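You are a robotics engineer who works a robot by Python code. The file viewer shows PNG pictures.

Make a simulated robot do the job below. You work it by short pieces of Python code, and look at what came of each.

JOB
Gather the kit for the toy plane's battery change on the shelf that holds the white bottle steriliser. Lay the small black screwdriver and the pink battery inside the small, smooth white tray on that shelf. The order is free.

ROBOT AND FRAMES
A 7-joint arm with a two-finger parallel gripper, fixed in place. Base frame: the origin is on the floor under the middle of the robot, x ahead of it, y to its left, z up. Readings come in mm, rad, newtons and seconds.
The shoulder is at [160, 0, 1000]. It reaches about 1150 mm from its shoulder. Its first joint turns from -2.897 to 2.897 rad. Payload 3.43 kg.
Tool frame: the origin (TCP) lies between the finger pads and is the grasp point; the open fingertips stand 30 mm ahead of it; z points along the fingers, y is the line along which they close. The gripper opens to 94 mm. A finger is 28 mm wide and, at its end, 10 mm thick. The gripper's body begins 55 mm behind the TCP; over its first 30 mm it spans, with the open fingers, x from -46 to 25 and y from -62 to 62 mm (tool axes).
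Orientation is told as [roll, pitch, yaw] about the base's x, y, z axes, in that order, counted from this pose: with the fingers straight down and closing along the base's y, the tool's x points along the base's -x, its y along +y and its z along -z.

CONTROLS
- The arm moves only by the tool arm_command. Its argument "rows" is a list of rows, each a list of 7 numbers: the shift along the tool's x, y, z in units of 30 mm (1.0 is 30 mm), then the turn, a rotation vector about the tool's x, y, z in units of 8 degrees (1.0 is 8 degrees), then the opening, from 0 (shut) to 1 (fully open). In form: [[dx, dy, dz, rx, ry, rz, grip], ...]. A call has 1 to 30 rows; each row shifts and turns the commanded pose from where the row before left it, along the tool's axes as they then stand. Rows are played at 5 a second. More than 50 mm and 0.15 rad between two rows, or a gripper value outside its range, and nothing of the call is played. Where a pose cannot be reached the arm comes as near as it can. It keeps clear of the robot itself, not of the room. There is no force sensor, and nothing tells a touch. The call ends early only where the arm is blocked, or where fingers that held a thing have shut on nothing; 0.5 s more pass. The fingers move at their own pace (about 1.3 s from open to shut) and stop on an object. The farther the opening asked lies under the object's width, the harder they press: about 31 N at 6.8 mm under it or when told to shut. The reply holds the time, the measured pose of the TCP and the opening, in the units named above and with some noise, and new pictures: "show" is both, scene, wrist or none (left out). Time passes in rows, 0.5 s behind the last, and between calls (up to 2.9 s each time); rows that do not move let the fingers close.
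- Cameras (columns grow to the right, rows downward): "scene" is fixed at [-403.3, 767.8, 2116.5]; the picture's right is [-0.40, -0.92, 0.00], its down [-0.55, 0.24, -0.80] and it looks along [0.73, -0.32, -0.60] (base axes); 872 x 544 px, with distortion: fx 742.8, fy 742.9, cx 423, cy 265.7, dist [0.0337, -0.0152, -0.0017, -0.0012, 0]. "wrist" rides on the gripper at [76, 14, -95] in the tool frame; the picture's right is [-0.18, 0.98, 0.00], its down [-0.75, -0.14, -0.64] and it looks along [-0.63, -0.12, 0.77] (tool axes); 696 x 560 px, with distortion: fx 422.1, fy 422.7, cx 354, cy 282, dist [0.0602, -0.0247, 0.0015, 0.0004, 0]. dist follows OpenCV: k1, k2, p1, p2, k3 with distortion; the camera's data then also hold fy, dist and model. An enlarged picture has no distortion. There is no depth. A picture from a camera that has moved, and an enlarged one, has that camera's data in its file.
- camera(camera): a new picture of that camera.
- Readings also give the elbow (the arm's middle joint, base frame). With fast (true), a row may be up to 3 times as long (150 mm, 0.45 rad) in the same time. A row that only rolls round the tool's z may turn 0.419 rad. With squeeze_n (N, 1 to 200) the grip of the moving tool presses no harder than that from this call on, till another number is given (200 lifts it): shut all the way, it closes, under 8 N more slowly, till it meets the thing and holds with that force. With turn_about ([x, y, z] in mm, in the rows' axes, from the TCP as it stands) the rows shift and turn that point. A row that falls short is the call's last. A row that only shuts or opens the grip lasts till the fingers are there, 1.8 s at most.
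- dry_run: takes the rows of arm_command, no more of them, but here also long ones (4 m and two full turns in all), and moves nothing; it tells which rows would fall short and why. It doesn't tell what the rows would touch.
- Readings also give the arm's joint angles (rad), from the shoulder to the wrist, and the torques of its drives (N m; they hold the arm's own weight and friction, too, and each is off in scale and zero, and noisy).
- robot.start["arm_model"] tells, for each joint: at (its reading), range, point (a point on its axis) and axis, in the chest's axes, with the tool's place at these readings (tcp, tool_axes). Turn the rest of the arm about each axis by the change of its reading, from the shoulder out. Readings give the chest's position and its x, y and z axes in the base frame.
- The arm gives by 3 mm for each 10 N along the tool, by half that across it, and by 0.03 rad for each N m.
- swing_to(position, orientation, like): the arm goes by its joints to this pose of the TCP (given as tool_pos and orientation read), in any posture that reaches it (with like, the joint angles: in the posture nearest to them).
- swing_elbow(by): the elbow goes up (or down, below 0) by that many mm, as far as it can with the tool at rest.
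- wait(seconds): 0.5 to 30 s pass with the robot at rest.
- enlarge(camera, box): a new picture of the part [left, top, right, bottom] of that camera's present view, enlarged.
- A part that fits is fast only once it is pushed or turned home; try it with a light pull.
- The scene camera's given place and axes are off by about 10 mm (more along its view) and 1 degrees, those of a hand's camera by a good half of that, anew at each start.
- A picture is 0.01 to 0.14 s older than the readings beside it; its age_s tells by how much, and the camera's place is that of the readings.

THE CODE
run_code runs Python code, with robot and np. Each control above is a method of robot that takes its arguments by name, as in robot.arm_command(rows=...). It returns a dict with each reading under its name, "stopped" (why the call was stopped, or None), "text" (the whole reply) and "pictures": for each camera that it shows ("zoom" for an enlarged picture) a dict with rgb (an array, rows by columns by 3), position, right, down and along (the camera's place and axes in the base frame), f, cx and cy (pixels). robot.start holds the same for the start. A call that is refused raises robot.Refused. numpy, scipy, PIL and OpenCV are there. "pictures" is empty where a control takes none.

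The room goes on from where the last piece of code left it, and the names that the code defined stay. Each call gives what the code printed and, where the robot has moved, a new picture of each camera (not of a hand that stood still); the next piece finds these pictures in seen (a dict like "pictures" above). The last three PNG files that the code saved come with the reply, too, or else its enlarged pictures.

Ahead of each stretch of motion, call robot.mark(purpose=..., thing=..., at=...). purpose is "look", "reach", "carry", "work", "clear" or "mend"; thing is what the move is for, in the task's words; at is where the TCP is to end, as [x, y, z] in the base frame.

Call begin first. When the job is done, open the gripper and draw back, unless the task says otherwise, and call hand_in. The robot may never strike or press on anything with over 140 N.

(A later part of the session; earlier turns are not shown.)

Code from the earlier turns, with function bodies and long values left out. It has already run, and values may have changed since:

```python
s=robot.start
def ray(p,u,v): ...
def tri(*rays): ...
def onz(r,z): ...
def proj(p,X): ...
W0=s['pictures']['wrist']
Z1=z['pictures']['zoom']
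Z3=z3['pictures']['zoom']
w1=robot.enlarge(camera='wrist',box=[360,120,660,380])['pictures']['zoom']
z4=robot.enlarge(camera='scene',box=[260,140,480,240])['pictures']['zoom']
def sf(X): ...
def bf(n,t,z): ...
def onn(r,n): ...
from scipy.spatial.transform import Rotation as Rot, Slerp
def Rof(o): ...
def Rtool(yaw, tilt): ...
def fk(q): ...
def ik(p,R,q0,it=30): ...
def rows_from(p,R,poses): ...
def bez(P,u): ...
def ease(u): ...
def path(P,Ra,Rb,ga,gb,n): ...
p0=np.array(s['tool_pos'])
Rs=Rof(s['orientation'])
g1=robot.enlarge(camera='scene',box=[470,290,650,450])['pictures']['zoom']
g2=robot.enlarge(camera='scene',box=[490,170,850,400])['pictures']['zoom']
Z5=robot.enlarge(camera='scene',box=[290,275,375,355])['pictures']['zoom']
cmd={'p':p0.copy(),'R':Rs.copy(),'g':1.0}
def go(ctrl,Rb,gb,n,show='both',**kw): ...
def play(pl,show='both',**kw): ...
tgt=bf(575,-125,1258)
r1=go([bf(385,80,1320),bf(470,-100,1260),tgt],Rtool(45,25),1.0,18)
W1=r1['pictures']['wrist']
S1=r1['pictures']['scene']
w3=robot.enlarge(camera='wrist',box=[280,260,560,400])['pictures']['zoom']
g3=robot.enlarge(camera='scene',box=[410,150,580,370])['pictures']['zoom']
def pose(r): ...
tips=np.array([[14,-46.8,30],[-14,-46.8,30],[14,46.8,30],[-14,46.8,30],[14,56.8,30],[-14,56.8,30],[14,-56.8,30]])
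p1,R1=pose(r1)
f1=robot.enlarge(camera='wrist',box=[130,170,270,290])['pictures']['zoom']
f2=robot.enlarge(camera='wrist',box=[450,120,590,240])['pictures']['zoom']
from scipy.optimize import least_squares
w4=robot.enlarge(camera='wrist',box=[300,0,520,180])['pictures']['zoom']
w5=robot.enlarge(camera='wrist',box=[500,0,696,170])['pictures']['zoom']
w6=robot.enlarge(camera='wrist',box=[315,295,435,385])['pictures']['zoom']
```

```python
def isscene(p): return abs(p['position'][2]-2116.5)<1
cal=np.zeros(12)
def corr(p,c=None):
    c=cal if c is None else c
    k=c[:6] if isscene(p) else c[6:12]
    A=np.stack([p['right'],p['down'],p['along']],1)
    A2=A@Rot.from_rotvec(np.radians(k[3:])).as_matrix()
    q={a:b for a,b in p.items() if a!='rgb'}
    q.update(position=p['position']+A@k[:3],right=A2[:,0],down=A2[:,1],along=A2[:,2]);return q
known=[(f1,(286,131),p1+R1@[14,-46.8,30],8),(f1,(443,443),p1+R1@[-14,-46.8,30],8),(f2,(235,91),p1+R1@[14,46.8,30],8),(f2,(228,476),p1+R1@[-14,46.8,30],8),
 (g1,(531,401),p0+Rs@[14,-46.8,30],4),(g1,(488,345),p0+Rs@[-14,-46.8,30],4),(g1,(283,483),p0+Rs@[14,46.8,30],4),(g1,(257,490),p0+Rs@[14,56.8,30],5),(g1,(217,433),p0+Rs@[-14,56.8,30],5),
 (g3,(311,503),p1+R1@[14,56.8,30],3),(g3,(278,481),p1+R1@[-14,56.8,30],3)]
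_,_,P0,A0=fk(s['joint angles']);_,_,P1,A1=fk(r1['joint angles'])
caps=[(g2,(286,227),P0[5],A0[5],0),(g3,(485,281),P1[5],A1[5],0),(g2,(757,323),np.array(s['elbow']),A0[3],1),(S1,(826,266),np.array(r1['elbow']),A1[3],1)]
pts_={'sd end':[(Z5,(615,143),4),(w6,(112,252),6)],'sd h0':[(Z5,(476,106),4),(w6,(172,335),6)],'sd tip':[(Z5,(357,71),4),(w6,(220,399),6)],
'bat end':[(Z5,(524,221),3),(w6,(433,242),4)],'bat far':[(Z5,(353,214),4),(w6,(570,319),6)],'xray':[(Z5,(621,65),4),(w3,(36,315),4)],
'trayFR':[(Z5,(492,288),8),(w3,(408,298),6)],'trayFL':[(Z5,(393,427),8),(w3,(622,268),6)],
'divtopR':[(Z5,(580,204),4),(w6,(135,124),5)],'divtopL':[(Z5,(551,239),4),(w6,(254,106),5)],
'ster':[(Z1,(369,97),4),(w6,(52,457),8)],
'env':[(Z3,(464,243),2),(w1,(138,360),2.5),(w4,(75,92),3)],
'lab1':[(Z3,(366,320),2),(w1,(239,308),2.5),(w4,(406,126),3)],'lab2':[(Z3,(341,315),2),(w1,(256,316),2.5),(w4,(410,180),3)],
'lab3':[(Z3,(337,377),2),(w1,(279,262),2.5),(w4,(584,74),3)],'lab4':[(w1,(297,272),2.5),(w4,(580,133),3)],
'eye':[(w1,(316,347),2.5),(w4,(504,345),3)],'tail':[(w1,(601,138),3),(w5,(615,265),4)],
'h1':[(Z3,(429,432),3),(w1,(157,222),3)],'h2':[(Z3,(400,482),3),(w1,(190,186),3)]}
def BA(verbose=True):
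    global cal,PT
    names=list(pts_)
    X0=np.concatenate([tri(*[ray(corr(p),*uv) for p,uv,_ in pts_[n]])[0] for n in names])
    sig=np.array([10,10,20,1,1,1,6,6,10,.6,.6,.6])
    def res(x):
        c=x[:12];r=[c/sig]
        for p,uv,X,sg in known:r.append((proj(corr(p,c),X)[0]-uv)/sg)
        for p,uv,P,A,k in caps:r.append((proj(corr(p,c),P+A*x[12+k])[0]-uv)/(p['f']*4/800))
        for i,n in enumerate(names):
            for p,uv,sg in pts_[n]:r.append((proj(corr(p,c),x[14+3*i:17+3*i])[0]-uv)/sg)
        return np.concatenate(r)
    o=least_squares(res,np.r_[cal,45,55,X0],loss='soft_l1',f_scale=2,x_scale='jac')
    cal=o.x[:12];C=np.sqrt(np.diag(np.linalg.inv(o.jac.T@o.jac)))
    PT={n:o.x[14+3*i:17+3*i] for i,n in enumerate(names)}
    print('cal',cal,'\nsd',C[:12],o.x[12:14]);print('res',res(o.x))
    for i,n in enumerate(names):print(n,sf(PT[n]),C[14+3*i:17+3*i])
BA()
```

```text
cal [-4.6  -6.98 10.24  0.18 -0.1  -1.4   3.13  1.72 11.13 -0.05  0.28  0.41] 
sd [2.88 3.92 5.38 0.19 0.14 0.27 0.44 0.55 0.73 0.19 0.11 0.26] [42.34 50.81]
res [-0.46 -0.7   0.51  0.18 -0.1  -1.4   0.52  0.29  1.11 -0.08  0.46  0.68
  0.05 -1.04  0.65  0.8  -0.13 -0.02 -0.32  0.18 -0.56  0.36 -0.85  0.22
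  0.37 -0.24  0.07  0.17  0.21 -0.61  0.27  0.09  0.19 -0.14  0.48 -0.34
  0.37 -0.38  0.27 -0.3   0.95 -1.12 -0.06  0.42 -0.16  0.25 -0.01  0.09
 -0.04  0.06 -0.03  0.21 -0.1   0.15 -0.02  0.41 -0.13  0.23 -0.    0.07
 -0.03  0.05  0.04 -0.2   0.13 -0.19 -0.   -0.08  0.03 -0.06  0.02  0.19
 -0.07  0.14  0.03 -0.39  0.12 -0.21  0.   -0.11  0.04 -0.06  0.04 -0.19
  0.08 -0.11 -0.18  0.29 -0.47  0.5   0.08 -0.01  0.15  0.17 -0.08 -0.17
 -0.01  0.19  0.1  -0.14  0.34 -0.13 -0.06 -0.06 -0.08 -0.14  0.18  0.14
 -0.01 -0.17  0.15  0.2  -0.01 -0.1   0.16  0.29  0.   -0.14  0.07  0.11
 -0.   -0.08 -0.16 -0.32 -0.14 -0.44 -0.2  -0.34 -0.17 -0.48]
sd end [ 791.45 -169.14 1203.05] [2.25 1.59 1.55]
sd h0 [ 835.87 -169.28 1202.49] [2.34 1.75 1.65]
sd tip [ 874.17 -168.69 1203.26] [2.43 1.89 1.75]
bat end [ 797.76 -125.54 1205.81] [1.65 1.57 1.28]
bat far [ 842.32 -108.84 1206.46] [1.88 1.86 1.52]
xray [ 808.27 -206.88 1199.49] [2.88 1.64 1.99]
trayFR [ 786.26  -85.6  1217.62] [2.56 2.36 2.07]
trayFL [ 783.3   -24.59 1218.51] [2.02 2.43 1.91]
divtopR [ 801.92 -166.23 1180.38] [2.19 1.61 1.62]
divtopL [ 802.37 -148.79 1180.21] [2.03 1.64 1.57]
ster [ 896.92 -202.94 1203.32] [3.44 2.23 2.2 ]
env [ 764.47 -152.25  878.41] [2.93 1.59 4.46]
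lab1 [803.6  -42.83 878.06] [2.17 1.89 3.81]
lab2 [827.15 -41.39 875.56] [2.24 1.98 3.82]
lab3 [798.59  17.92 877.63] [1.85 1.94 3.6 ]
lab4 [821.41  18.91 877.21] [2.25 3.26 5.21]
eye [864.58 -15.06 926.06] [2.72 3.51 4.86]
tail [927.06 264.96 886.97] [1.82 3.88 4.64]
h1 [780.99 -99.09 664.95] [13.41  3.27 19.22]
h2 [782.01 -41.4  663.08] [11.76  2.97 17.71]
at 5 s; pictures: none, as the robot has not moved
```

```python
def cr(p,u,v): return ray(corr(p),u,v)
zs=1198.5
for nm,P,uv in [('mid edge L',Z1,(290,487)),('mid edge R',Z1,(660,5)),('top edge',z4,(165,207)),('top edge R',z4,(420,0)),('top under',z4,(115,298)),('top under R',z4,(432,2)),('side',Z1,(311,455)),('side2',Z1,(289,483)),('up div',z4,(325,60)),('bar root',z4,(80,282)),('bar root t',z4,(80,215))]:
    print(nm,sf(onn(cr(P,*uv),802)))
for zz in (1535,1545,1555,1570):
    print(zz,'bar bottom',sf(onz(cr(z4,82,282),zz)),sf(onz(cr(z4,785,236),zz)),'top far',sf(onz(cr(z4,778,172),zz+18)))
for nm,P,uv,h in [('tray R back',Z5,(215,202),20),('tray L back',Z5,(232,380),20),('ster',Z1,(369,97),5),('ster2',Z1,(286,192),5),('edge',w3,(0,310),0),('edge',w3,(394,254),0),('tray floor back L',w3,(552,315),2),('tray floor back R',w3,(414,334),2),('ster L',w3,(650,293),5),('xray',Z1,(660,0),1),('xray',Z1,(368,42),1)]:
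    print(nm,sf(onz(cr(P,*uv),zs+h)))
print('ster top edge',sf(onn(cr(z4,212,277),897)),'button',sf(onn(cr(Z5,217,70),897)))
q=np.array(r1['joint angles'])
for tilt in (20,25,30,35):
  print('tilt',tilt)
  for p,yaw in [((780,-125,1262),65),((810,-122,1232),65),((830,-60,1262),45)]:
    qq=ik(bf(*p),Rtool(yaw,tilt),q);x,_,pts,_=fk(qq);a,b=sf(pts[4]),sf(pts[5]);u=(580-a[0])/(b[0]-a[0])
    print(p,'el',sf(pts[3]),'wr',b,'forearm at 580',a+(b-a)*u,qq)
```

```text
mid edge L [ 802.     37.46 1197.56]
mid edge R [ 802.   -330.3  1201.14]
top edge [ 802.    -23.42 1548.2 ]
top edge R [ 802.   -243.97 1536.71]
top under [ 802.     16.64 1530.14]
top under R [ 802.   -255.7  1530.55]
side [ 802.     19.67 1200.09]
side2 [ 802.     37.85 1200.22]
up div [ 802.   -155.16 1548.89]
bar root [ 802.     38.14 1549.07]
bar root t [ 802.     33.43 1574.67]
1535 bar bottom [ 814.61   18.48 1535.  ] [ 585.79 -121.84 1535.  ] top far [ 595.34 -137.38 1553.  ]
1545 bar bottom [ 805.17   32.25 1545.  ] [ 580.29 -105.66 1545.  ] top far [ 589.5 -120.4 1563. ]
1555 bar bottom [ 795.74   46.01 1555.  ] [ 574.79  -89.48 1555.  ] top far [ 583.66 -103.42 1573.  ]
1570 bar bottom [ 781.59   66.67 1570.  ] [ 566.55  -65.2  1570.  ] top far [ 574.9   -77.96 1588.  ]
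tray R back [ 871.8   -86.04 1218.5 ]
tray L back [ 831.04  -24.32 1218.5 ]
ster [ 896.58 -202.29 1203.5 ]
ster2 [ 896.61 -123.73 1203.5 ]
edge [ 801.57 -217.42 1198.5 ]
edge [ 800.79  -86.48 1198.5 ]
tray floor back L [ 893.43  -25.18 1200.5 ]
tray floor back R [ 894.84  -78.49 1200.5 ]
ster L [ 869.11    5.71 1203.5 ]
xray [ 804.75 -336.27 1199.5 ]
xray [ 921.35 -245.69 1199.5 ]
ster top edge [ 897.   -207.73 1391.58] button [ 897.   -131.61 1223.63]
tilt 20
(780, -125, 1262) el [ 277.94  -68.43 1471.44] wr [ 714.11 -148.97 1454.64] forearm at 580 [ 580.   -122.1  1472.99] [-1.19  0.27 -0.6   1.48  0.35  1.14 -0.6 ]
(810, -122, 1232) el [ 305.18  -92.01 1462.65] wr [ 744.11 -145.97 1424.64] forearm at 580 [ 580.   -124.24 1455.11] [-0.96  0.31 -0.3   1.45  0.27  1.08 -0.54]
(830, -60, 1262) el [ 322.21   11.98 1438.14] wr [ 759.88  -59.98 1454.64] forearm at 580 [ 580.    -24.19 1464.47] [-1.46  0.45 -0.91  1.34  0.42  1.18 -0.21]
tilt 25
(780, -125, 1262) el [ 267.95  -50.01 1472.73] wr [ 698.58 -154.62 1447.79] forearm at 580 [ 580.   -123.32 1466.44] [-1.36  0.28 -0.82  1.53  0.48  1.07 -0.7 ]
(810, -122, 1232) el [ 289.89 -107.75 1469.17] wr [ 728.58 -151.62 1417.79] forearm at 580 [ 580.   -136.03 1450.04] [-0.86  0.28 -0.17  1.51  0.27  0.97 -0.54]
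(830, -60, 1262) el [ 303.87    2.16 1449.1 ] wr [ 743.36  -59.98 1447.79] forearm at 580 [ 580.    -31.98 1463.61] [-1.48  0.4  -0.87  1.4   0.39  1.05 -0.2 ]
tilt 30
(780, -125, 1262) el [ 274.39   10.66 1458.34] wr [ 683.67 -160.05 1439.53] forearm at 580 [ 580.   -112.48 1454.75] [-1.64  0.38 -1.26  1.59  0.78  1.08 -0.91]
(810, -122, 1232) el [ 275.95 -121.94 1474.15] wr [ 713.67 -157.04 1409.53] forearm at 580 [ 580.   -146.18 1442.75] [-0.74  0.25 -0.03  1.57  0.29  0.86 -0.56]
(830, -60, 1262) el [ 287.03   -8.59 1458.5 ] wr [ 727.5   -59.98 1439.53] forearm at 580 [ 580.    -38.97 1459.94] [-1.48  0.36 -0.83  1.47  0.35  0.92 -0.18]
tilt 35
(780, -125, 1262) el [ 256.     -8.73 1469.17] wr [ 669.5  -165.21 1429.92] forearm at 580 [ 580.   -128.28 1447.62] [-1.64  0.32 -1.21  1.64  0.79  0.97 -0.93]
(810, -122, 1232) el [ 263.18 -138.17 1477.78] wr [ 699.5  -162.2  1399.92] forearm at 580 [ 580.   -156.01 1433.43] [-0.58  0.22  0.15  1.62  0.3   0.75 -0.58]
(830, -60, 1262) el [ 271.89  -19.68 1466.35] wr [ 712.41  -59.98 1429.92] forearm at 580 [ 580.    -44.95 1453.68] [-1.48  0.31 -0.79  1.53  0.32  0.79 -0.16]
at 5 s; pictures: none, as the robot has not moved
```

```python
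Rb=Rtool(65.5,20)
hb=np.array([np.cos(np.radians(65.5)),np.sin(np.radians(65.5)),0])
bc=(PT['bat end']+PT['bat far'])/2
gb=bc-10*hb;gb[2]=1233.3
pre=gb-30*Rb[:,2]
print(sf(gb),sf(pre))
pl=path([cmd['p'],bf(700,-130,1255),pre],cmd['R'],Rb,1,1,11)
pl=[(p,R,max(24/94,1-(i+1)*0.125)) for i,(p,R,g) in enumerate(pl)]
print(robot.dry_run(rows=rows_from(cmd['p'],cmd['R'],pl))['text'])
robot.mark(purpose='reach',thing='pink battery',at=[float(v) for v in pre])
r2=play(pl)
W2=r2['pictures']['wrist']
w7=robot.enlarge(camera='wrist',box=[120,60,420,300])['pictures']['zoom']
w8=robot.enlarge(camera='wrist',box=[380,60,696,340])['pictures']['zoom']
g4=robot.enlarge(camera='scene',box=[290,255,390,350])['pictures']['zoom']
```

```text
[ 810.67 -120.69 1233.3 ] [ 801.06 -124.28 1261.49]
every row is in reach
stopped None t 7.5 tcp [ 799.38 -122.97 1262.6 ] cmd [ 801.06 -124.28 1261.49] rot err [ 0.04 -0.17  0.12] w 23.6
q [-1.433, 0.415, -1.012, 1.415, 0.586, 1.237, -0.754] tq [-0.33, -26.15, -5.56, -13.69, 0.23, -0.06, -0.08] elbow [ 312.19   -9.12 1447.7 ] j5 [ 451.65  -43.56 1478.76] wr [ 733.31 -146.11 1458.09]
at 8 s; pictures: scene, wrist, 024_zoom.png, 025_zoom.png, 026_zoom.png
```

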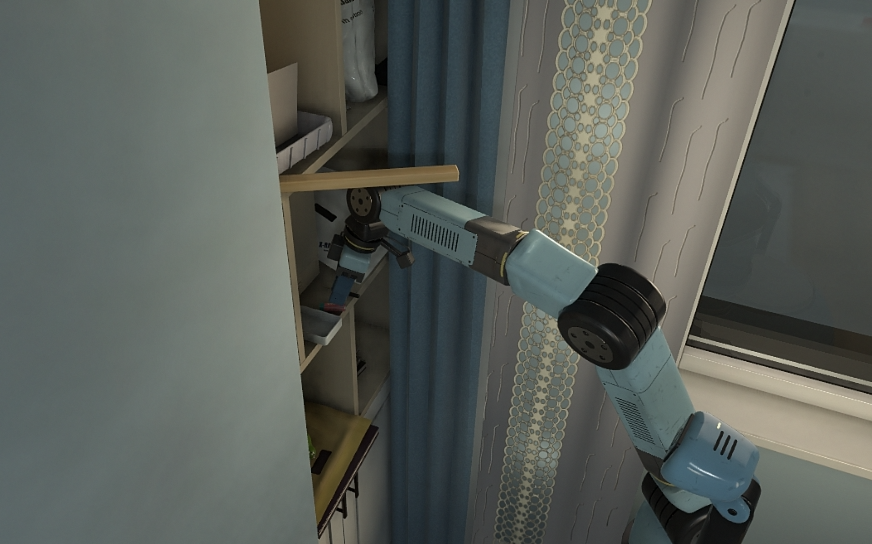

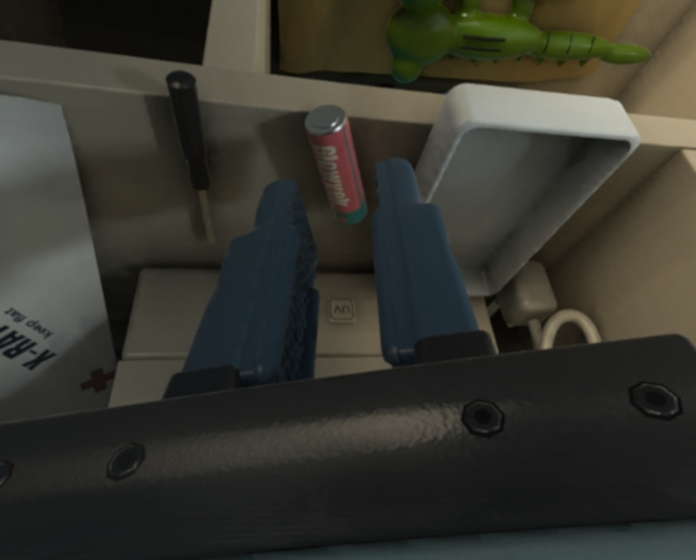

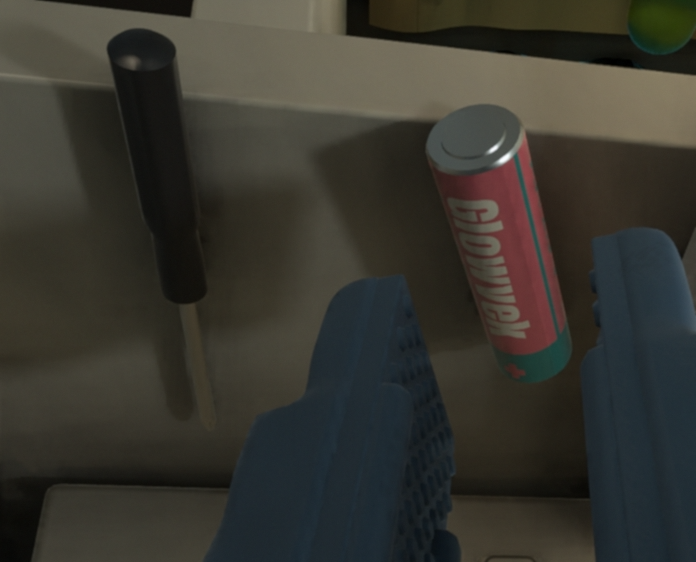

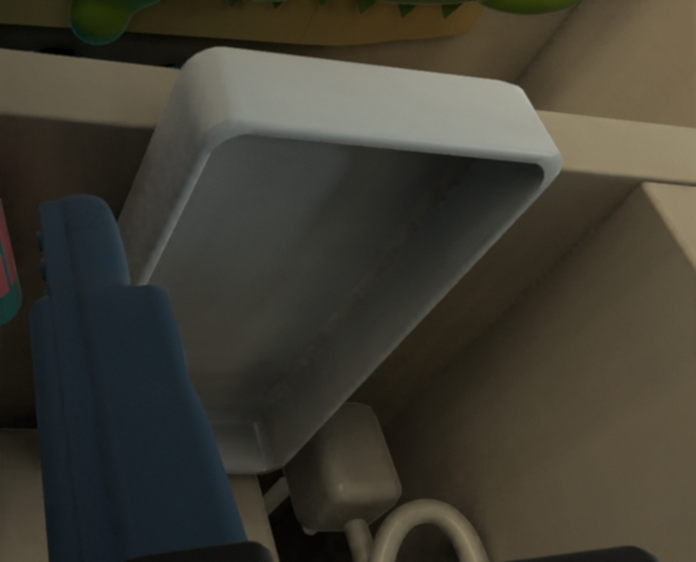

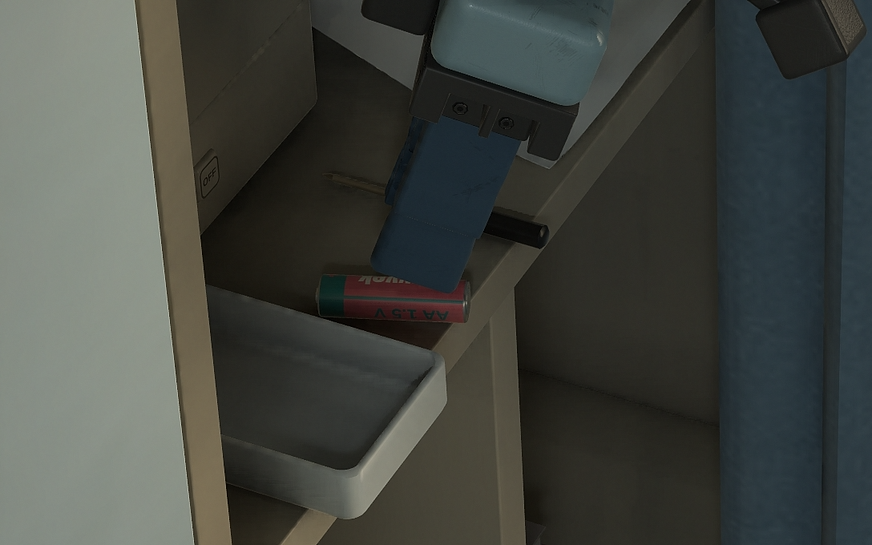

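```python
p2,R2=pose(r2)
for P in (W2,w7,w8): print(sf(P['position']),P['along']*1000)
pts_['sd end'].append((w7,(142,50),4));pts_['sd h0'].append((w7,(184,291),4));pts_['sd tip'].append((w7,(210,429),4))
pts_['bat end'].append((w7,(476,138),3));pts_['bat far'].append((w7,(533,350),4))
pts_['xray'].append((W2,(62,104),2));pts_['ster'].append((w7,(48,486),5))
pts_['trayFR'].append((w8,(217,137),6));pts_['trayFL'].append((w8,(551,167),6))
pts_['divtopR'].append((w7,(191,17),4));pts_['divtopL'].append((w7,(315,32),4));pts_['tail'].append((W2,(649,54),2))
known+= [(w7,(405,276),p2+R2@[14,-11.9,30],4),(w7,(593,238),p2+R2@[14,11.9,30],4),(g4,(453,297),p2+R2@[14,21.9,30],5),(g4,(368,267),p2+R2@[-14,21.9,30],5)]
BA()
for n in ('bat end','bat far','trayFR'):print(n,R2.T@(PT[n]-p2))
for nm,P,uv,h in [('rim in front',w8,(250,135),20),('rim in front',w8,(520,161),20),('rim in R',w8,(209,156),20),('rim in R',w8,(147,283),20),('rim out R',w8,(137,283),20),('rim in L',w8,(538,190),20),('rim in L',w8,(290,456),20),('rim out L',w8,(552,182),20),('back',w8,(240,473),20),('floor back',w8,(220,421),2),('floor back L',w8,(256,423),2),('bottom R',w8,(182,70),1),('bottom R',w8,(119,218),1),('div',w8,(643,183),0),('ster L',w8,(257,478),21)]:
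    print(nm,sf(onz(cr(P,*uv),zs+h)))
```

```text
[ 695.44 -145.73 1324.3 ] [ 462.9  729.  -504.2]
[ 695.44 -145.73 1324.3 ] [ 462.9  729.  -504.2]
[ 695.44 -145.73 1324.3 ] [ 462.9  729.  -504.2]
cal [-4.8  -9.08 11.34  0.07 -0.04 -1.18  2.61  2.49 10.95 -0.01  0.35  0.14] 
sd [2.82 3.45 4.23 0.16 0.13 0.21 0.41 0.48 0.73 0.15 0.09 0.21] [42.74 52.45]
res [-0.48 -0.91  0.57  0.07 -0.04 -1.18  0.43  0.41  1.09 -0.01  0.58  0.24
  1.04 -2.7   1.3  -0.64  0.81 -0.85  0.3  -0.57 -0.6   0.22 -0.95  0.08
  0.38 -0.06  0.08  0.35  0.16 -0.45 -0.06 -0.13 -0.18 -0.31 -1.17  1.58
 -2.47  3.1  -0.14 -0.79  0.19  0.03  0.45 -0.24  0.18 -0.45  0.46 -0.47
  0.91 -1.42 -0.38  0.24  0.43  0.22 -0.33 -0.19 -0.11  0.12  0.44  0.1
 -0.34 -0.11  0.01  0.47  0.23  0.15 -0.33  0.1   0.42  0.39  0.1  -0.04
 -0.13  0.26  0.63  0.5  -0.47 -0.59  0.25  1.06 -0.24 -0.16  0.83 -0.21
 -0.31 -0.1   0.15 -0.02  0.35 -0.01 -0.15 -0.   -0.32  0.24 -1.03 -0.16
  0.44  0.18  0.17 -0.66  0.3  -0.42 -0.06  0.07  0.43 -0.19  0.47 -0.34
 -0.28  0.23 -0.06 -0.13  0.21  0.   -0.11 -0.1  -0.64  0.   -0.84  0.73
  0.16 -0.25 -0.04  0.3  -0.45  0.14  0.06  0.16 -0.08  0.02 -0.05  0.22
  0.03 -0.08 -0.1   0.19 -0.16  0.46  0.05 -0.05  0.16  0.22 -0.01 -0.11
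  0.21  0.37  0.   -0.19 -0.88  0.27  0.35 -0.77 -0.13  1.88 -0.14 -0.28
 -0.12 -0.39 -0.14 -0.25 -0.12 -0.35]
sd end [ 789.89 -168.28 1204.28] [1.04 0.71 1.26]
sd h0 [ 833.78 -168.28 1203.81] [1.34 0.92 1.33]
sd tip [ 871.72 -167.66 1204.51] [1.5  1.06 1.35]
bat end [ 795.73 -125.22 1206.78] [0.67 0.72 0.93]
bat far [ 840.07 -108.93 1206.78] [1.01 1.11 1.16]
xray [ 806.06 -205.09 1201.12] [1.78 0.73 1.74]
trayFR [ 784.29  -85.13 1218.66] [0.93 1.48 1.55]
trayFL [ 783.68  -25.77 1217.65] [0.84 1.59 1.33]
divtopR [ 799.98 -165.73 1181.64] [1.01 0.74 1.27]
divtopL [ 800.05 -148.16 1181.51] [0.94 0.79 1.21]
ster [ 894.5  -201.78 1204.78] [2.53 1.42 1.81]
env [ 765.57 -153.52  876.63] [2.68 1.48 3.85]
lab1 [804.25 -43.55 876.56] [2.01 1.65 3.15]
lab2 [827.75 -42.05 874.2 ] [2.07 1.69 3.14]
lab3 [799.06  17.37 876.08] [1.73 1.7  2.94]
lab4 [823.28  18.89 873.78] [2.18 3.03 4.58]
eye [866.95 -15.02 923.02] [2.63 3.22 4.3 ]
tail [925.04 264.94 885.14] [1.49 3.04 3.57]
h1 [780.86 -98.36 664.85] [13.14  3.11 19.04]
h2 [782.17 -41.01 662.42] [11.49  2.81 17.47]
bat end [23.19 -0.84 50.94]
bat far [-21.14  -1.    67.23]
trayFR [16.06 40.72 40.91]
rim in front [ 783.38  -80.   1218.5 ]
rim in front [ 782.43  -33.54 1218.5 ]
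rim in R [ 787.98  -84.68 1218.5 ]
rim in R [ 817.36  -84.4  1218.5 ]
rim out R [ 817.56  -86.26 1218.5 ]
rim in L [ 787.62  -25.82 1218.5 ]
rim in L [ 877.22  -24.62 1218.5 ]
rim out L [ 785.73  -24.7  1218.5 ]
back [ 886.86  -33.99 1218.5 ]
floor back [ 889.9   -34.44 1200.5 ]
floor back L [ 890.1   -23.55 1200.5 ]
bottom R [ 786.92  -85.93 1199.5 ]
bottom R [ 820.21  -86.06 1199.5 ]
div [ 799.21   17.43 1198.5 ]
ster L [ 887.48  -29.08 1219.5 ]
at 8 s; pictures: none, as the robot has not moved
```

```python
for P,(p,R) in [(W0,(p0,Rs)),(w1,(p0,Rs)),(W1,(p1,R1)),(w3,(p1,R1)),(f1,(p1,R1)),(f2,(p1,R1)),(w6,(p1,R1)),(W2,(p2,R2)),(w7,(p2,R2))]:
    print(R.T@(P['position']-p),R.T@P['along']*1000,R.T@P['right']*1000,P['f'],P['cx'],P['cy'])
for P,uv,(p,R) in [(f1,(286,131),(p1,R1)),(f2,(235,91),(p1,R1)),(w7,(405,276),(p2,R2)),(w7,(593,238),(p2,R2)),(W1,(187,199),(p1,R1)),(W1,(495,139),(p1,R1)),(W2,(296,181),(p2,R2)),(W2,(377,163),(p2,R2))]:
    o,d=cr(P,*uv);o=R.T@(o-p);d=R.T@d
    print(o+d*(14-o[0])/d[0],o+d*(30-o[2])/d[2],(uv[0]-P['cx'])/P['f'],(uv[1]-P['cy'])/P['f'])
f3=robot.enlarge(camera='wrist',box=[250,140,430,290])['pictures']['zoom']
```

```text
[ 76.47  14.15 -94.81] [-631.93 -118.73  765.95] [-184.17  982.83    0.5 ] 422.1 354.0 282.0
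[ 76.47  14.15 -94.81] [-631.93 -118.73  765.95] [-184.17  982.83    0.5 ] 918.7 16.5 349.7
[ 76.7   13.86 -96.31] [-630.63 -119.89  766.74] [-185.55  982.67    1.09] 422.1 354.0 282.0
[ 76.7   13.86 -96.31] [-630.63 -119.89  766.74] [-185.55  982.67    1.09] 1059.9 185.3 161.5
[ 76.7   13.86 -96.31] [-630.63 -119.89  766.74] [-185.55  982.67    1.09] 1989.8 1065.6 524.5
[ 76.7   13.86 -96.31] [-630.63 -119.89  766.74] [-185.55  982.67    1.09] 1995.1 -425.4 757.8
[ 76.7   13.86 -96.31] [-630.63 -119.89  766.74] [-185.55  982.67    1.09] 2453.2 226.3 -54.1
[ 77.64  14.84 -94.25] [-629.29 -117.04  768.27] [-182.65  983.28    0.08] 422.1 354.0 282.0
[ 77.64  14.84 -94.25] [-629.29 -117.04  768.27] [-182.65  983.28    0.08] 991.4 541.2 516.8
[ 14.   -46.43  26.94] [ 12.59 -48.04  30.  ] -0.3917981706704191 -0.1977585687003719
[14.   46.22 29.2 ] [13.64 46.43 30.  ] 0.3310109768933888 -0.33421883614856396
[ 14.   -11.46  31.64] [ 14.75 -11.09  30.  ] -0.13738148073431516 -0.24288884405890657
[14.   13.3  33.13] [15.41 13.36 30.  ] 0.05224934436150893 -0.2812184789187008
[ 14.   -46.16  26.06] [ 12.18 -48.24  30.  ] -0.3956408434020374 -0.1966358682776593
[14.   46.18 29.41] [13.73 46.33 30.  ] 0.33404406538734893 -0.3387822790807865
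[ 14.   -11.26  30.25] [ 14.11 -11.21  30.  ] -0.13740819710968963 -0.23927979151859746
[14.   13.54 32.82] [15.28 13.59 30.  ] 0.0544894574745321 -0.28192371475953565
at 8 s; pictures: 028_zoom.png
```

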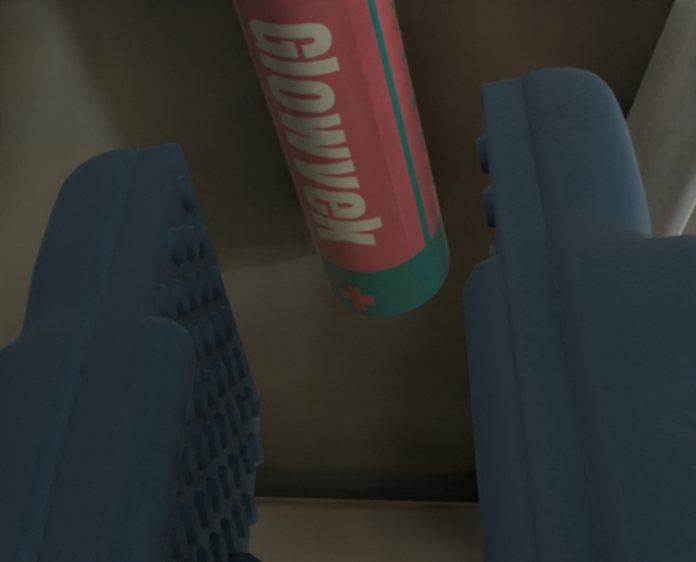

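```python
rt=np.array([-0.1827,0.9832,0]);al=np.array([-0.6312,-0.1173,0.7667]);rt/=np.linalg.norm(rt);al-=rt*(al@rt);al/=np.linalg.norm(al)
AC=np.stack([rt,np.cross(al,rt),al],1);PC=np.array([76,14.1,-95])
def cpose(P):
    A=np.stack([P['right'],P['down'],P['along']],1);R=Rot.from_matrix(A@AC.T).as_matrix();return P['position']-R@PC,R
(pa,Ra),(pb,Rb_),(pc,Rc)=cpose(W0),cpose(W1),cpose(W2)
print(sf(pa),sf(p0),sf(pb),sf(p1),sf(pc),sf(p2),sf(cmd['p']),np.degrees(Rot.from_matrix(cmd['R'].T@Rc).as_rotvec()))
e=0.5
known=[(f1,(286,131),pb+Rb_@[14,-46.8-e,30],8),(f1,(443,443),pb+Rb_@[-14,-46.8-e,30],8),(f2,(235,91),pb+Rb_@[14,46.8+e,30],8),(f2,(228,476),pb+Rb_@[-14,46.8+e,30],8),
 (g1,(531,401),pa+Ra@[14,-46.8,30],4),(g1,(488,345),pa+Ra@[-14,-46.8,30],4),(g1,(283,483),pa+Ra@[14,46.8,30],4),(g1,(257,490),pa+Ra@[14,56.8,30],5),(g1,(217,433),pa+Ra@[-14,56.8,30],5),
 (g3,(311,503),pb+Rb_@[14,56.8,30],3),(g3,(278,481),pb+Rb_@[-14,56.8,30],3),
 (w7,(405,276),pc+Rc@[14,-11.9-e,30],4),(w7,(593,238),pc+Rc@[14,11.9+e,30],4),(g4,(453,297),pc+Rc@[14,21.9,30],5),(g4,(368,267),pc+Rc@[-14,21.9,30],5)]
BA()
for n in ('bat end','bat far','trayFR'):print(n,Rc.T@(PT[n]-pc))
```

```text
[ 347.61  222.98 1503.11] [ 347.97  222.81 1503.2 ] [ 572.35 -123.31 1259.05] [ 573.61 -122.75 1258.2 ] [ 797.77 -122.73 1261.07] [ 799.38 -122.97 1262.6 ] [ 801.06 -124.28 1261.49] [ 0.02 -0.03  0.12]
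cal [-7.27 -8.03 11.11  0.12  0.13 -1.23  2.57  2.39  8.48  0.05  0.2   0.35] 
sd [2.79 3.44 4.17 0.16 0.12 0.21 0.38 0.45 0.66 0.15 0.09 0.2 ] [42.66 53.57]
res [-0.73 -0.8   0.56  0.12  0.13 -1.23  0.43  0.4   0.85  0.08  0.33  0.58
  0.17 -0.87  0.44  0.67  0.2   0.66 -0.13  0.39 -0.63  0.29 -0.98  0.13
  0.4  -0.08  0.1   0.32  0.19 -0.48 -0.18 -0.4  -0.28 -0.62 -0.27 -0.98
 -0.37  0.06 -0.27  0.31  0.05  1.15  0.51 -0.33  0.01 -0.44  0.39 -0.3
  0.65 -1.24 -0.26  0.17  0.43  0.13 -0.31 -0.13 -0.13 -0.06  0.47  0.03
 -0.31 -0.15 -0.03  0.2   0.28  0.1  -0.28 -0.02  0.44  0.2   0.31 -0.13
 -0.23  0.23  0.56  0.24 -0.32 -0.66  0.21  0.91 -0.11 -0.23  0.7  -0.32
 -0.23 -0.05  0.13 -0.12  0.48 -0.02 -0.2  -0.04 -0.38  0.08 -0.86 -0.17
  0.39  0.1   0.27 -0.69  0.3  -0.48 -0.05  0.13  0.49 -0.24  0.52 -0.4
 -0.3   0.27 -0.07 -0.33  0.2  -0.01 -0.05 -0.18 -0.47  0.22 -0.84  0.74
  0.14 -0.12 -0.02  0.35 -0.49  0.13  0.06  0.2  -0.07  0.06 -0.09  0.2
  0.03 -0.04 -0.16  0.17 -0.23  0.47  0.06 -0.07  0.14  0.18 -0.01 -0.09
  0.18  0.32  0.   -0.16 -0.85  0.22  0.28 -0.74 -0.05  1.86 -0.11 -0.22
 -0.1  -0.31 -0.13 -0.22 -0.11 -0.31]
sd end [ 788.08 -169.13 1204.47] [1.03 0.68 1.25]
sd h0 [ 832.18 -169.29 1203.95] [1.34 0.9  1.32]
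sd tip [ 870.17 -168.79 1204.65] [1.49 1.04 1.34]
bat end [ 794.03 -125.87 1207.15] [0.65 0.69 0.92]
bat far [ 838.48 -109.69 1207.14] [1.   1.08 1.15]
xray [ 804.34 -206.32 1201.05] [1.77 0.68 1.73]
trayFR [ 782.64  -85.56 1219.23] [0.93 1.48 1.55]
trayFL [ 782.12  -26.07 1218.41] [0.82 1.58 1.32]
divtopR [ 798.11 -166.55 1181.84] [1.01 0.71 1.27]
divtopL [ 798.21 -148.9  1181.77] [0.93 0.76 1.21]
ster [ 892.99 -203.18 1204.82] [2.53 1.4  1.81]
env [ 762.13 -153.3   878.35] [2.6  1.44 3.8 ]
lab1 [801.28 -43.67 878.19] [1.96 1.64 3.13]
lab2 [824.78 -42.25 875.77] [2.03 1.67 3.12]
lab3 [796.34  17.19 877.79] [1.69 1.69 2.91]
lab4 [820.72  18.67 875.26] [2.14 3.01 4.55]
eye [864.26 -15.48 924.33] [2.6  3.19 4.28]
tail [923.82 264.3  886.61] [1.47 3.01 3.52]
h1 [776.45 -97.08 669.48] [12.98  3.11 18.83]
h2 [777.78 -39.77 667.33] [11.34  2.8  17.28]
bat end [22.79 -1.65 49.08]
bat far [-21.65  -1.97  65.29]
trayFR [15.5 40.1 38.9]
at 8 s; pictures: none, as the robot has not moved
```

```python
zs=1200.
bc=(PT['bat end']+PT['bat far'])/2
gb=bc-8*hb;gb[2]=1235.0
off=cmd['p']-pc
robot.mark(purpose='reach',thing='pink battery',at=[float(v) for v in gb])
pl=path([cmd['p'],gb+off-15*Rb[:,2],gb+off],cmd['R'],Rb,cmd['g'],cmd['g'],5)
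pl+=[pl[-1],(pl[-1][0],Rb,0.0)]
r3=play(pl,squeeze_n=16)
W3=r3['pictures']['wrist'];print(sf(cpose(W3)[0]),sf(gb))
g5=robot.enlarge(camera='scene',box=[290,265,390,355])['pictures']['zoom']
w9=robot.enlarge(camera='wrist',box=[230,90,470,290])['pictures']['zoom']
```

```text
stopped None t 10.1 tcp [ 811.12 -120.7  1235.1 ] cmd [ 812.05 -122.13 1235.42] rot err [-0.01  0.    0.12] w 12.9
q [-1.421, 0.449, -1.005, 1.436, 0.623, 1.206, -0.78] tq [0.29, -26.66, -5.74, -13.23, 0.21, -0.11, -0.05] elbow [ 323.01   -1.84 1439.6 ] j5 [ 465.93  -38.27 1464.59] wr [ 744.95 -144.81 1431.8 ]
[ 810.61 -122.64 1236.  ] [ 808.76 -120.58 1235.  ]
at 10 s; pictures: scene, wrist, 030_zoom.png, 031_zoom.png
```

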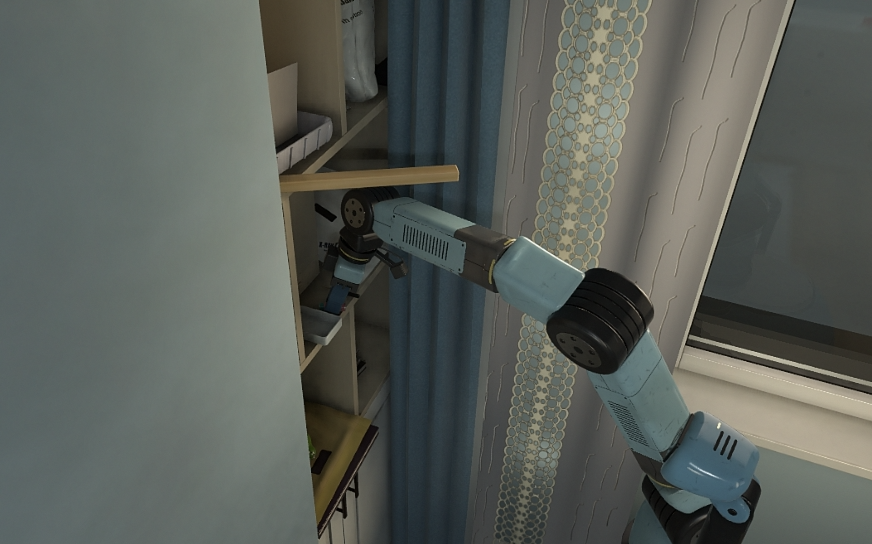

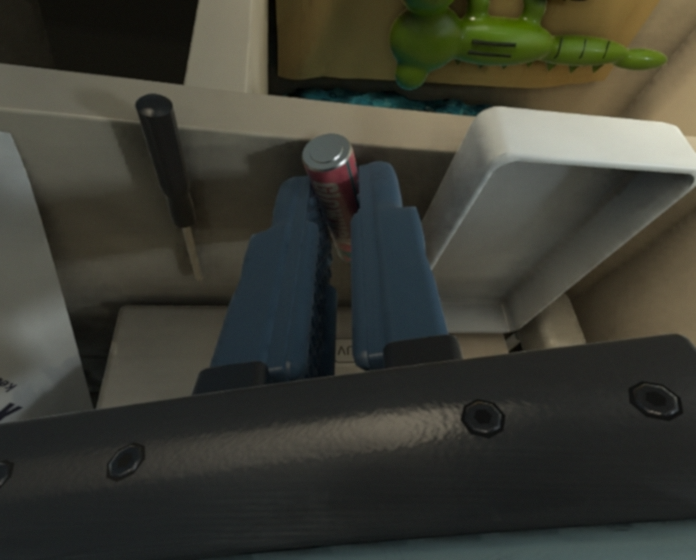

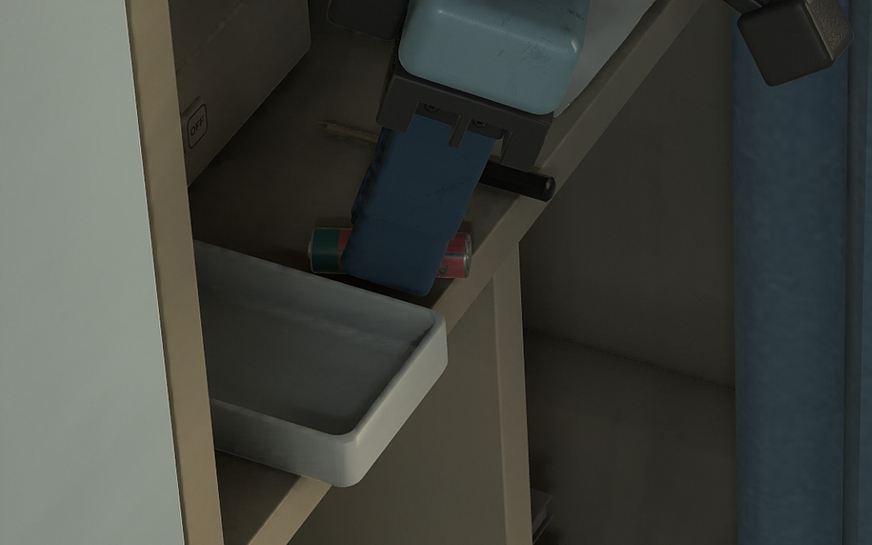

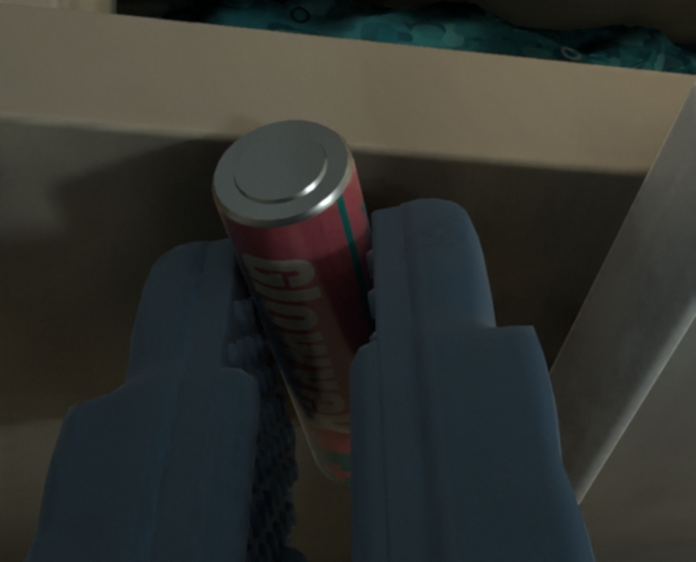

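```python
w10=robot.enlarge(camera='wrist',box=[410,90,696,360])['pictures']['zoom']
OFF=bf(-1.9,1.3,0.4);dR=Rot.from_rotvec(np.radians([0.02,-0.06,0.13])).as_matrix()
def setpose(Ps,p,R):
    R=R@dR;p=p+OFF;A=R@AC
    for P in Ps:P.update(position=p+R@PC,right=A[:,0],down=A[:,1],along=A[:,2])
    return p,R
pb,Rb_=setpose([W1,w3,w4,w5,w6,f1,f2],tgt,Rtool(45,25))
pc,Rc=setpose([W2,w7,w8,f3],pre,Rb)
pd,Rd=setpose([W3,w9,w10],cmd['p'],cmd['R'])
known=[(f1,(286,131),pb+Rb_@[14,-46.8-e,30],8),(f1,(443,443),pb+Rb_@[-14,-46.8-e,30],8),(f2,(235,91),pb+Rb_@[14,46.8+e,30],8),(f2,(228,476),pb+Rb_@[-14,46.8+e,30],8),
 (g1,(531,401),pa+Ra@[14,-46.8,30],4),(g1,(488,345),pa+Ra@[-14,-46.8,30],4),(g1,(283,483),pa+Ra@[14,46.8,30],4),(g1,(257,490),pa+Ra@[14,56.8,30],5),(g1,(217,433),pa+Ra@[-14,56.8,30],5),
 (g3,(311,503),pb+Rb_@[14,56.8,30],3),(g3,(278,481),pb+Rb_@[-14,56.8,30],3),
 (w7,(405,276),pc+Rc@[14,-11.9-e,30],4),(w7,(593,238),pc+Rc@[14,11.9+e,30],4),(g4,(453,297),pc+Rc@[14,21.9,30],5),(g4,(368,267),pc+Rc@[-14,21.9,30],5)]
pts_['sd end'].append((W3,(154,106),2));pts_['sd tip'].append((W3,(199,279),2));pts_['xray'].append((W3,(11,133),2));pts_['ster'].append((W3,(120,307),2.5));pts_['trayFR'].append((W3,(499,162),3))
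pts_['trayBL']=[(w8,(274,469),5),(W3,(513,332),2.5)]
BA()
print('tcp',sf(pd))
o,d=cr(w9,281,169);o=Rd.T@(o-pd);d=Rd.T@d;print('bat end in tool',o+d*(-o[1])/d[1],sf(onz(cr(w9,281,169),PT['bat end'][2])))
```

```text
cal [-6.54 -4.27 10.21  0.32  0.02 -1.56  2.72  2.15  8.41 -0.05  0.1   0.49] 
sd [2.74 3.32 4.07 0.15 0.12 0.21 0.37 0.42 0.66 0.13 0.09 0.19] [42.16 50.71]
res [-0.65 -0.43  0.51  0.32  0.02 -1.56  0.45  0.36  0.84 -0.08  0.17  0.82
  0.26 -0.58  0.66  0.83  0.14  0.47 -0.06  0.18 -0.53  0.54 -0.8   0.37
  0.36 -0.31  0.05  0.1   0.21 -0.7   0.2   0.09  0.13 -0.14 -0.27 -0.84
 -0.41  0.08  0.1  -0.33  0.47  0.4   0.58 -0.53  0.29 -0.32  0.1  -0.1
  0.76 -0.83 -0.47  0.55  0.36  0.3   0.7   0.27 -1.09 -0.37 -0.27 -0.1
 -0.1   0.24  0.07 -0.28 -0.18  0.1  -0.19  0.21  0.4  -0.48 -0.33  0.34
 -0.01  0.41  0.    0.24 -0.1  -0.03  0.15  0.06 -0.62 -0.33  0.46  0.42
 -0.05  0.03  0.25 -0.31  0.54  0.26 -0.56 -0.12  0.04 -0.12  0.81  0.37
  0.59 -0.33 -0.78  0.03 -0.81 -0.03 -0.77  0.18  0.35 -0.23  0.23 -0.39
 -0.19 -0.26  0.26  0.14  0.31  0.03  0.14 -0.15 -0.09  0.19 -0.14 -0.67
 -0.32  0.38  0.48 -0.07 -0.06 -0.5  -0.02  0.32 -0.18  0.46  0.03  0.01
  0.29  0.18  0.07 -0.34 -0.06  0.26  0.25 -0.13  0.5  -0.33 -0.1   0.02
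  0.04 -0.13  0.24 -0.08 -0.04 -0.07  0.05  0.07 -0.   -0.03  0.06  0.1
  0.   -0.05 -0.16 -0.44 -0.5   0.03  0.67  0.41 -0.14 -0.28 -0.12 -0.38
 -0.18 -0.32 -0.16 -0.45  0.12 -0.06 -0.11  0.06]
sd end [ 790.61 -169.2  1203.67] [1.01 0.64 1.22]
sd h0 [ 834.99 -169.71 1203.18] [1.33 0.9  1.28]
sd tip [ 873.06 -169.   1203.9 ] [1.45 1.02 1.24]
bat end [ 796.48 -125.82 1206.43] [0.65 0.68 0.89]
bat far [ 841.07 -109.53 1206.6 ] [0.98 1.03 1.09]
xray [ 807.11 -207.11 1200.  ] [1.74 0.61 1.61]
trayFR [ 784.28  -84.76 1219.37] [0.69 1.46 1.41]
trayFL [ 784.28  -25.34 1218.24] [0.82 1.62 1.33]
divtopR [ 800.45 -166.81 1181.01] [1.   0.71 1.21]
divtopL [ 800.59 -149.02 1180.96] [0.91 0.75 1.16]
ster [ 896.31 -203.84 1204.45] [2.53 1.35 1.7 ]
env [ 761.64 -152.7   880.74] [2.5  1.4  3.64]
lab1 [800.74 -43.51 879.89] [1.91 1.61 3.04]
lab2 [824.22 -42.03 877.43] [1.98 1.66 3.05]
lab3 [795.77  17.15 879.26] [1.63 1.65 2.84]
lab4 [817.86  17.99 879.64] [2.07 2.94 4.42]
eye [860.62 -15.82 928.68] [2.53 3.11 4.13]
tail [924.11 263.98 887.6 ] [1.42 2.74 3.42]
h1 [ 778.03 -100.68  666.72] [13.01  3.1  18.86]
h2 [778.83 -42.68 665.39] [11.37  2.78 17.3 ]
trayBL [ 879.4   -29.91 1223.23] [ 3.49 16.37  7.05]
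tcp [ 810.15 -120.83 1235.82]
bat end in tool [23.75  0.   21.62] [ 797.03 -125.87 1206.43]
at 10 s; pictures: 033_zoom.png
```

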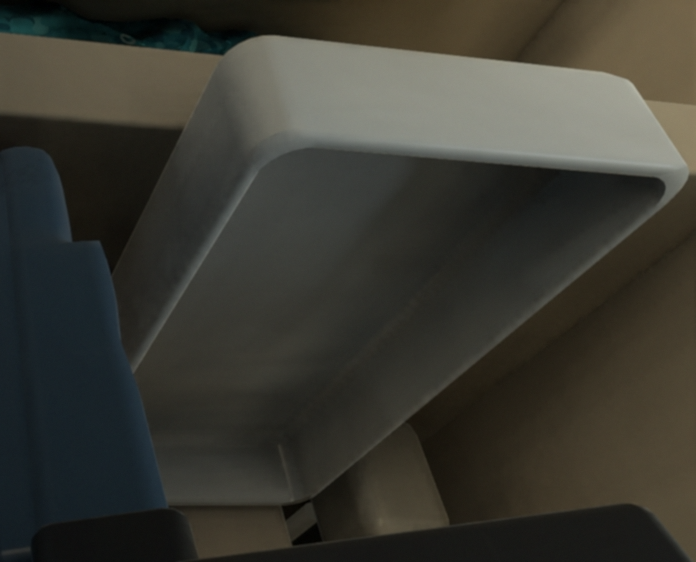

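```python
zs=1199.5
for nm,P,uv,h in [('front in',w10,(320,149),19),('front in',w10,(630,175),19),('in R',w10,(255,178),19),('in R',w10,(136,371),19),('in L',w10,(650,212),19),('in L',w10,(325,487),19),('back',w10,(280,504),19),('back',w10,(175,504),19),('floor back',w10,(170,446),2),('floor back L',w10,(280,445),2),('floor L',w10,(400,302),2),('floor L',w10,(500,203),2),('bottom front',w10,(280,36),0),('bottom front',w10,(600,72),0),('floor R',Z5,(300,276),2),('floor R',Z5,(420,317),2),('rim R',Z5,(300,229),19),('rim L',Z5,(300,398),19),('back',w8,(240,473),19),('floor back',w8,(220,421),2),('floor back',w3,(480,324),2)]:
    print(nm,sf(onz(cr(P,*uv),zs+h)))
```

```text
front in [ 784.24  -77.5  1218.5 ]
front in [ 783.84  -32.49 1218.5 ]
in R [ 789.86  -83.45 1218.5 ]
in R [ 835.82  -83.12 1218.5 ]
in L [ 790.04  -23.2  1218.5 ]
in L [ 881.1   -21.69 1218.5 ]
back [ 890.69  -27.9  1218.5 ]
back [ 891.14  -54.02 1218.5 ]
floor back [ 894.84  -50.45 1201.5 ]
floor back L [ 893.1   -22.07 1201.5 ]
floor L [ 834.34  -27.37 1201.5 ]
floor L [ 807.    -26.83 1201.5 ]
bottom front [ 782.68  -78.56 1199.5 ]
bottom front [ 782.44  -28.85 1199.5 ]
floor R [ 844.93  -85.65 1201.5 ]
floor R [ 806.77  -83.87 1201.5 ]
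rim R [ 843.83  -85.98 1218.5 ]
rim L [ 810.12  -25.83 1218.5 ]
back [ 890.54  -33.31 1218.5 ]
floor back [ 891.51  -34.95 1201.5 ]
floor back [ 889.51  -53.16 1201.5 ]
at 10 s; pictures: none, as the robot has not moved
```

```python
Rp=Rtool(45.3,20)
plc=bf(847,-47.5,1238.6)
above=bf(842,-47.5,1262)
c0=cmd['p']
pl=path([c0,c0+bf(-3,-1,36),c0+bf(-3,0,36),bf(825,-60,1270)-OFF,above-OFF],cmd['R'],Rp,0,0,12)
for p,R,g in pl:print(sf(p+OFF),sf(p+OFF+R@[-14,16.5,30]),sf(p+OFF+R@[14,16.5,30]))
print(robot.dry_run(rows=rows_from(cmd['p'],cmd['R'],pl))['text'])
robot.mark(purpose='carry',thing='pink battery',at=[float(v) for v in plc])
r4=play(pl)
W4=r4['pictures']['wrist'];print(sf(cpose(W4)[0]))
g6=robot.enlarge(camera='scene',box=[280,265,380,355])['pictures']['zoom']
```

```text
[ 809.98 -120.89 1237.92] [ 826.29  -97.35 1214.52] [ 801.59 -106.39 1204.94]
[ 809.51 -120.98 1243.72] [ 826.27  -97.76 1220.32] [ 801.4  -106.33 1210.74]
[ 808.96 -120.54 1252.48] [ 826.39  -97.81 1229.07] [ 801.28 -105.65 1219.5 ]
[ 809.4  -116.49 1262.51] [ 827.65  -94.41 1239.1 ] [ 802.26 -101.34 1229.53]
[ 812.47 -105.81 1267.79] [ 831.61  -84.5  1244.38] [ 805.96  -90.38 1234.81]
[ 816.81  -93.37 1268.98] [ 836.86  -72.92 1245.58] [ 810.99  -77.67 1236.01]
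[ 821.69  -81.06 1268.63] [ 842.61  -61.5  1245.23] [ 816.55  -65.12 1235.65]
[ 826.82  -69.72 1267.53] [ 848.54  -51.04 1244.12] [ 822.35  -53.57 1234.55]
[ 831.95  -60.09 1265.99] [ 854.33  -42.21 1242.59] [ 828.07  -43.8  1233.02]
[ 836.73  -52.93 1264.27] [ 859.62  -35.7  1240.86] [ 833.32  -36.52 1231.29]
[ 840.47  -48.76 1262.7 ] [ 863.68  -31.98 1239.3 ] [ 837.38  -32.3  1229.72]
[ 842.   -47.5 1262. ] [ 865.33  -30.88 1238.6 ] [ 839.02  -31.02 1229.02]
every row is in reach
stopped None t 13.0 tcp [ 843.3   -48.93 1261.4 ] cmd [ 843.9  -48.8 1261.6] rot err [-0.08  0.06  0.09] w 12.9
q [-1.543, 0.555, -1.103, 1.285, 0.586, 1.248, -0.291] tq [-0.36, -30.96, -7.3, -12.82, 0.01, -0.37, 0.04] elbow [ 343.23   48.79 1412.5 ] j5 [ 482.92   32.7  1454.32] wr [ 772.4   -47.68 1457.93]
[ 841.85  -48.53 1261.38]
at 13 s; pictures: scene, wrist, 036_zoom.png
```

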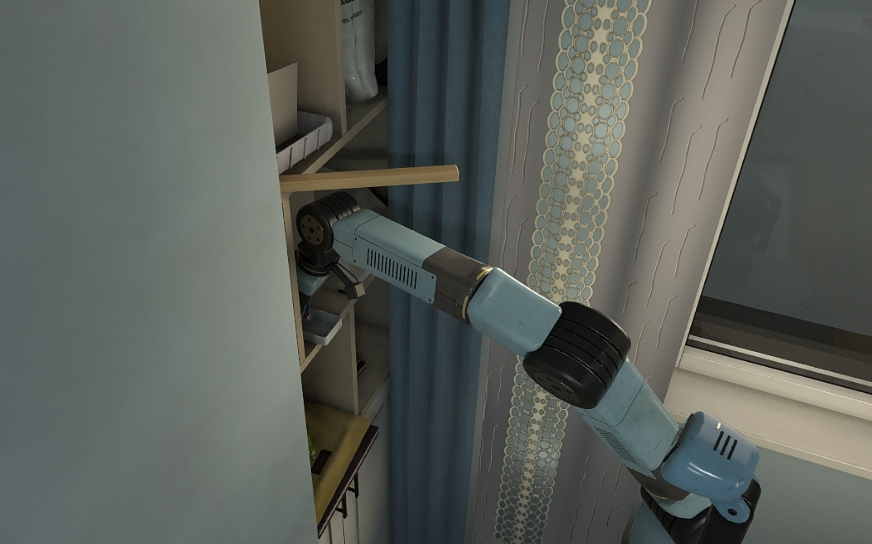

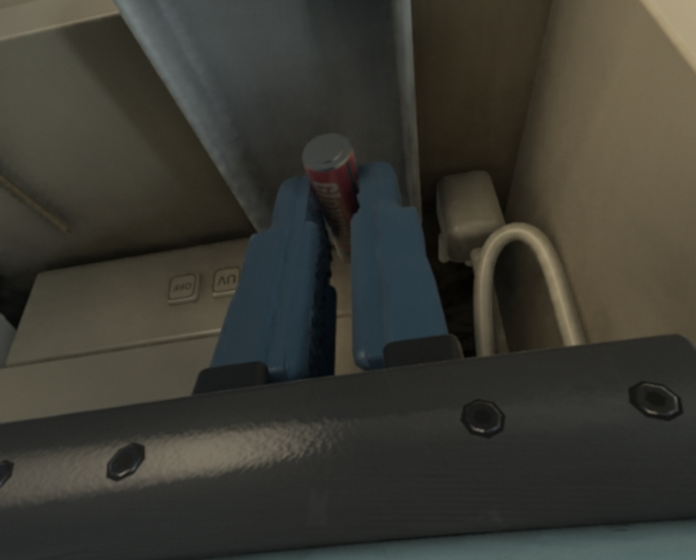

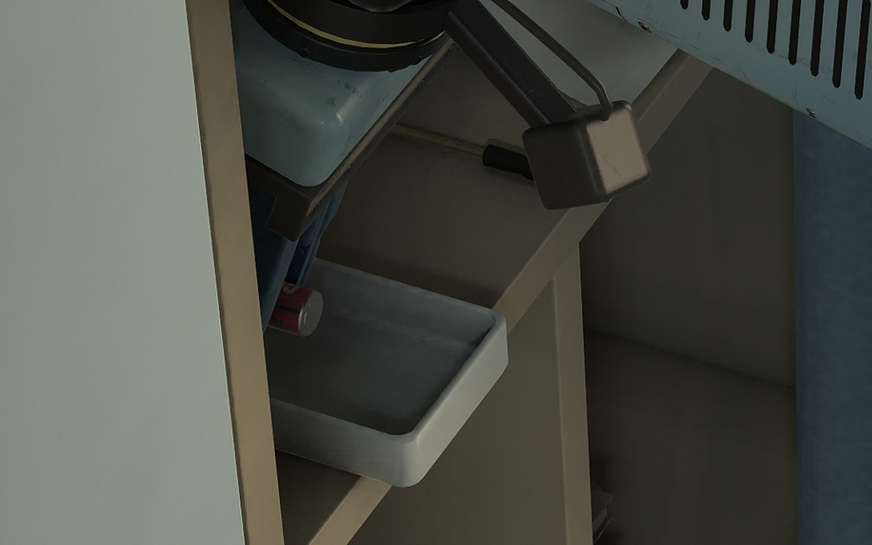

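```python
w11=robot.enlarge(camera='wrist',box=[300,0,600,300])['pictures']['zoom']
OFF=bf(-1.7,0.8,0.2)
pe,Re=setpose([W4,w11],cmd['p'],cmd['R'])
for nm,uv,h in [('rim L out',(411,5),20),('rim L out',(420,200),20),('rim L in',(406,5),20),('rim L in',(415,200),20),('rim R out',(117,3),20),('rim R out',(254,228),20),('floor L',(393,20),2),('floor R',(150,3),2),('floor R',(258,190),2)]:
    print(nm,sf(onz(cr(W4,*uv),zs+h)))
for nm,rs in [('loop',[cr(W4,518,232),cr(w8,428,510)]),('plug',[cr(W4,486,171),cr(w8,368,404)]),('sd tip',[cr(W4,68,229),cr(Z5,357,71),cr(w7,210,429)]),('UV',[cr(W4,226,281),cr(W2,341,311)]),('OFF',[cr(W4,183,287),cr(Z5,218,70)]),('ster',[cr(W4,38,273),cr(w7,48,486)])]:
    X,er=tri(*rs);print(nm,sf(X),np.array(er))
```

```text
rim L out [ 802.77  -21.8  1219.5 ]
rim L out [ 870.74  -22.05 1219.5 ]
rim L in [ 802.53  -22.93 1219.5 ]
rim L in [ 870.26  -23.87 1219.5 ]
rim R out [ 789.37  -85.14 1219.5 ]
rim R out [ 870.69  -86.33 1219.5 ]
floor L [ 815.28  -24.99 1201.5 ]
floor R [ 798.34  -86.28 1201.5 ]
floor R [ 869.38  -84.97 1201.5 ]
loop [ 879.87   10.62 1234.13] [0.08 0.08]
plug [ 884.66    7.71 1198.53] [0.17 0.17]
sd tip [ 872.49 -169.21 1203.8 ] [1.23 0.45 0.81]
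UV [ 892.88 -107.09 1227.47] [0.26 0.26]
OFF [ 892.19 -126.54 1227.94] [0.81 0.81]
ster [ 896.32 -204.29 1204.25] [0.26 0.26]
at 13 s; pictures: 038_zoom.png
```

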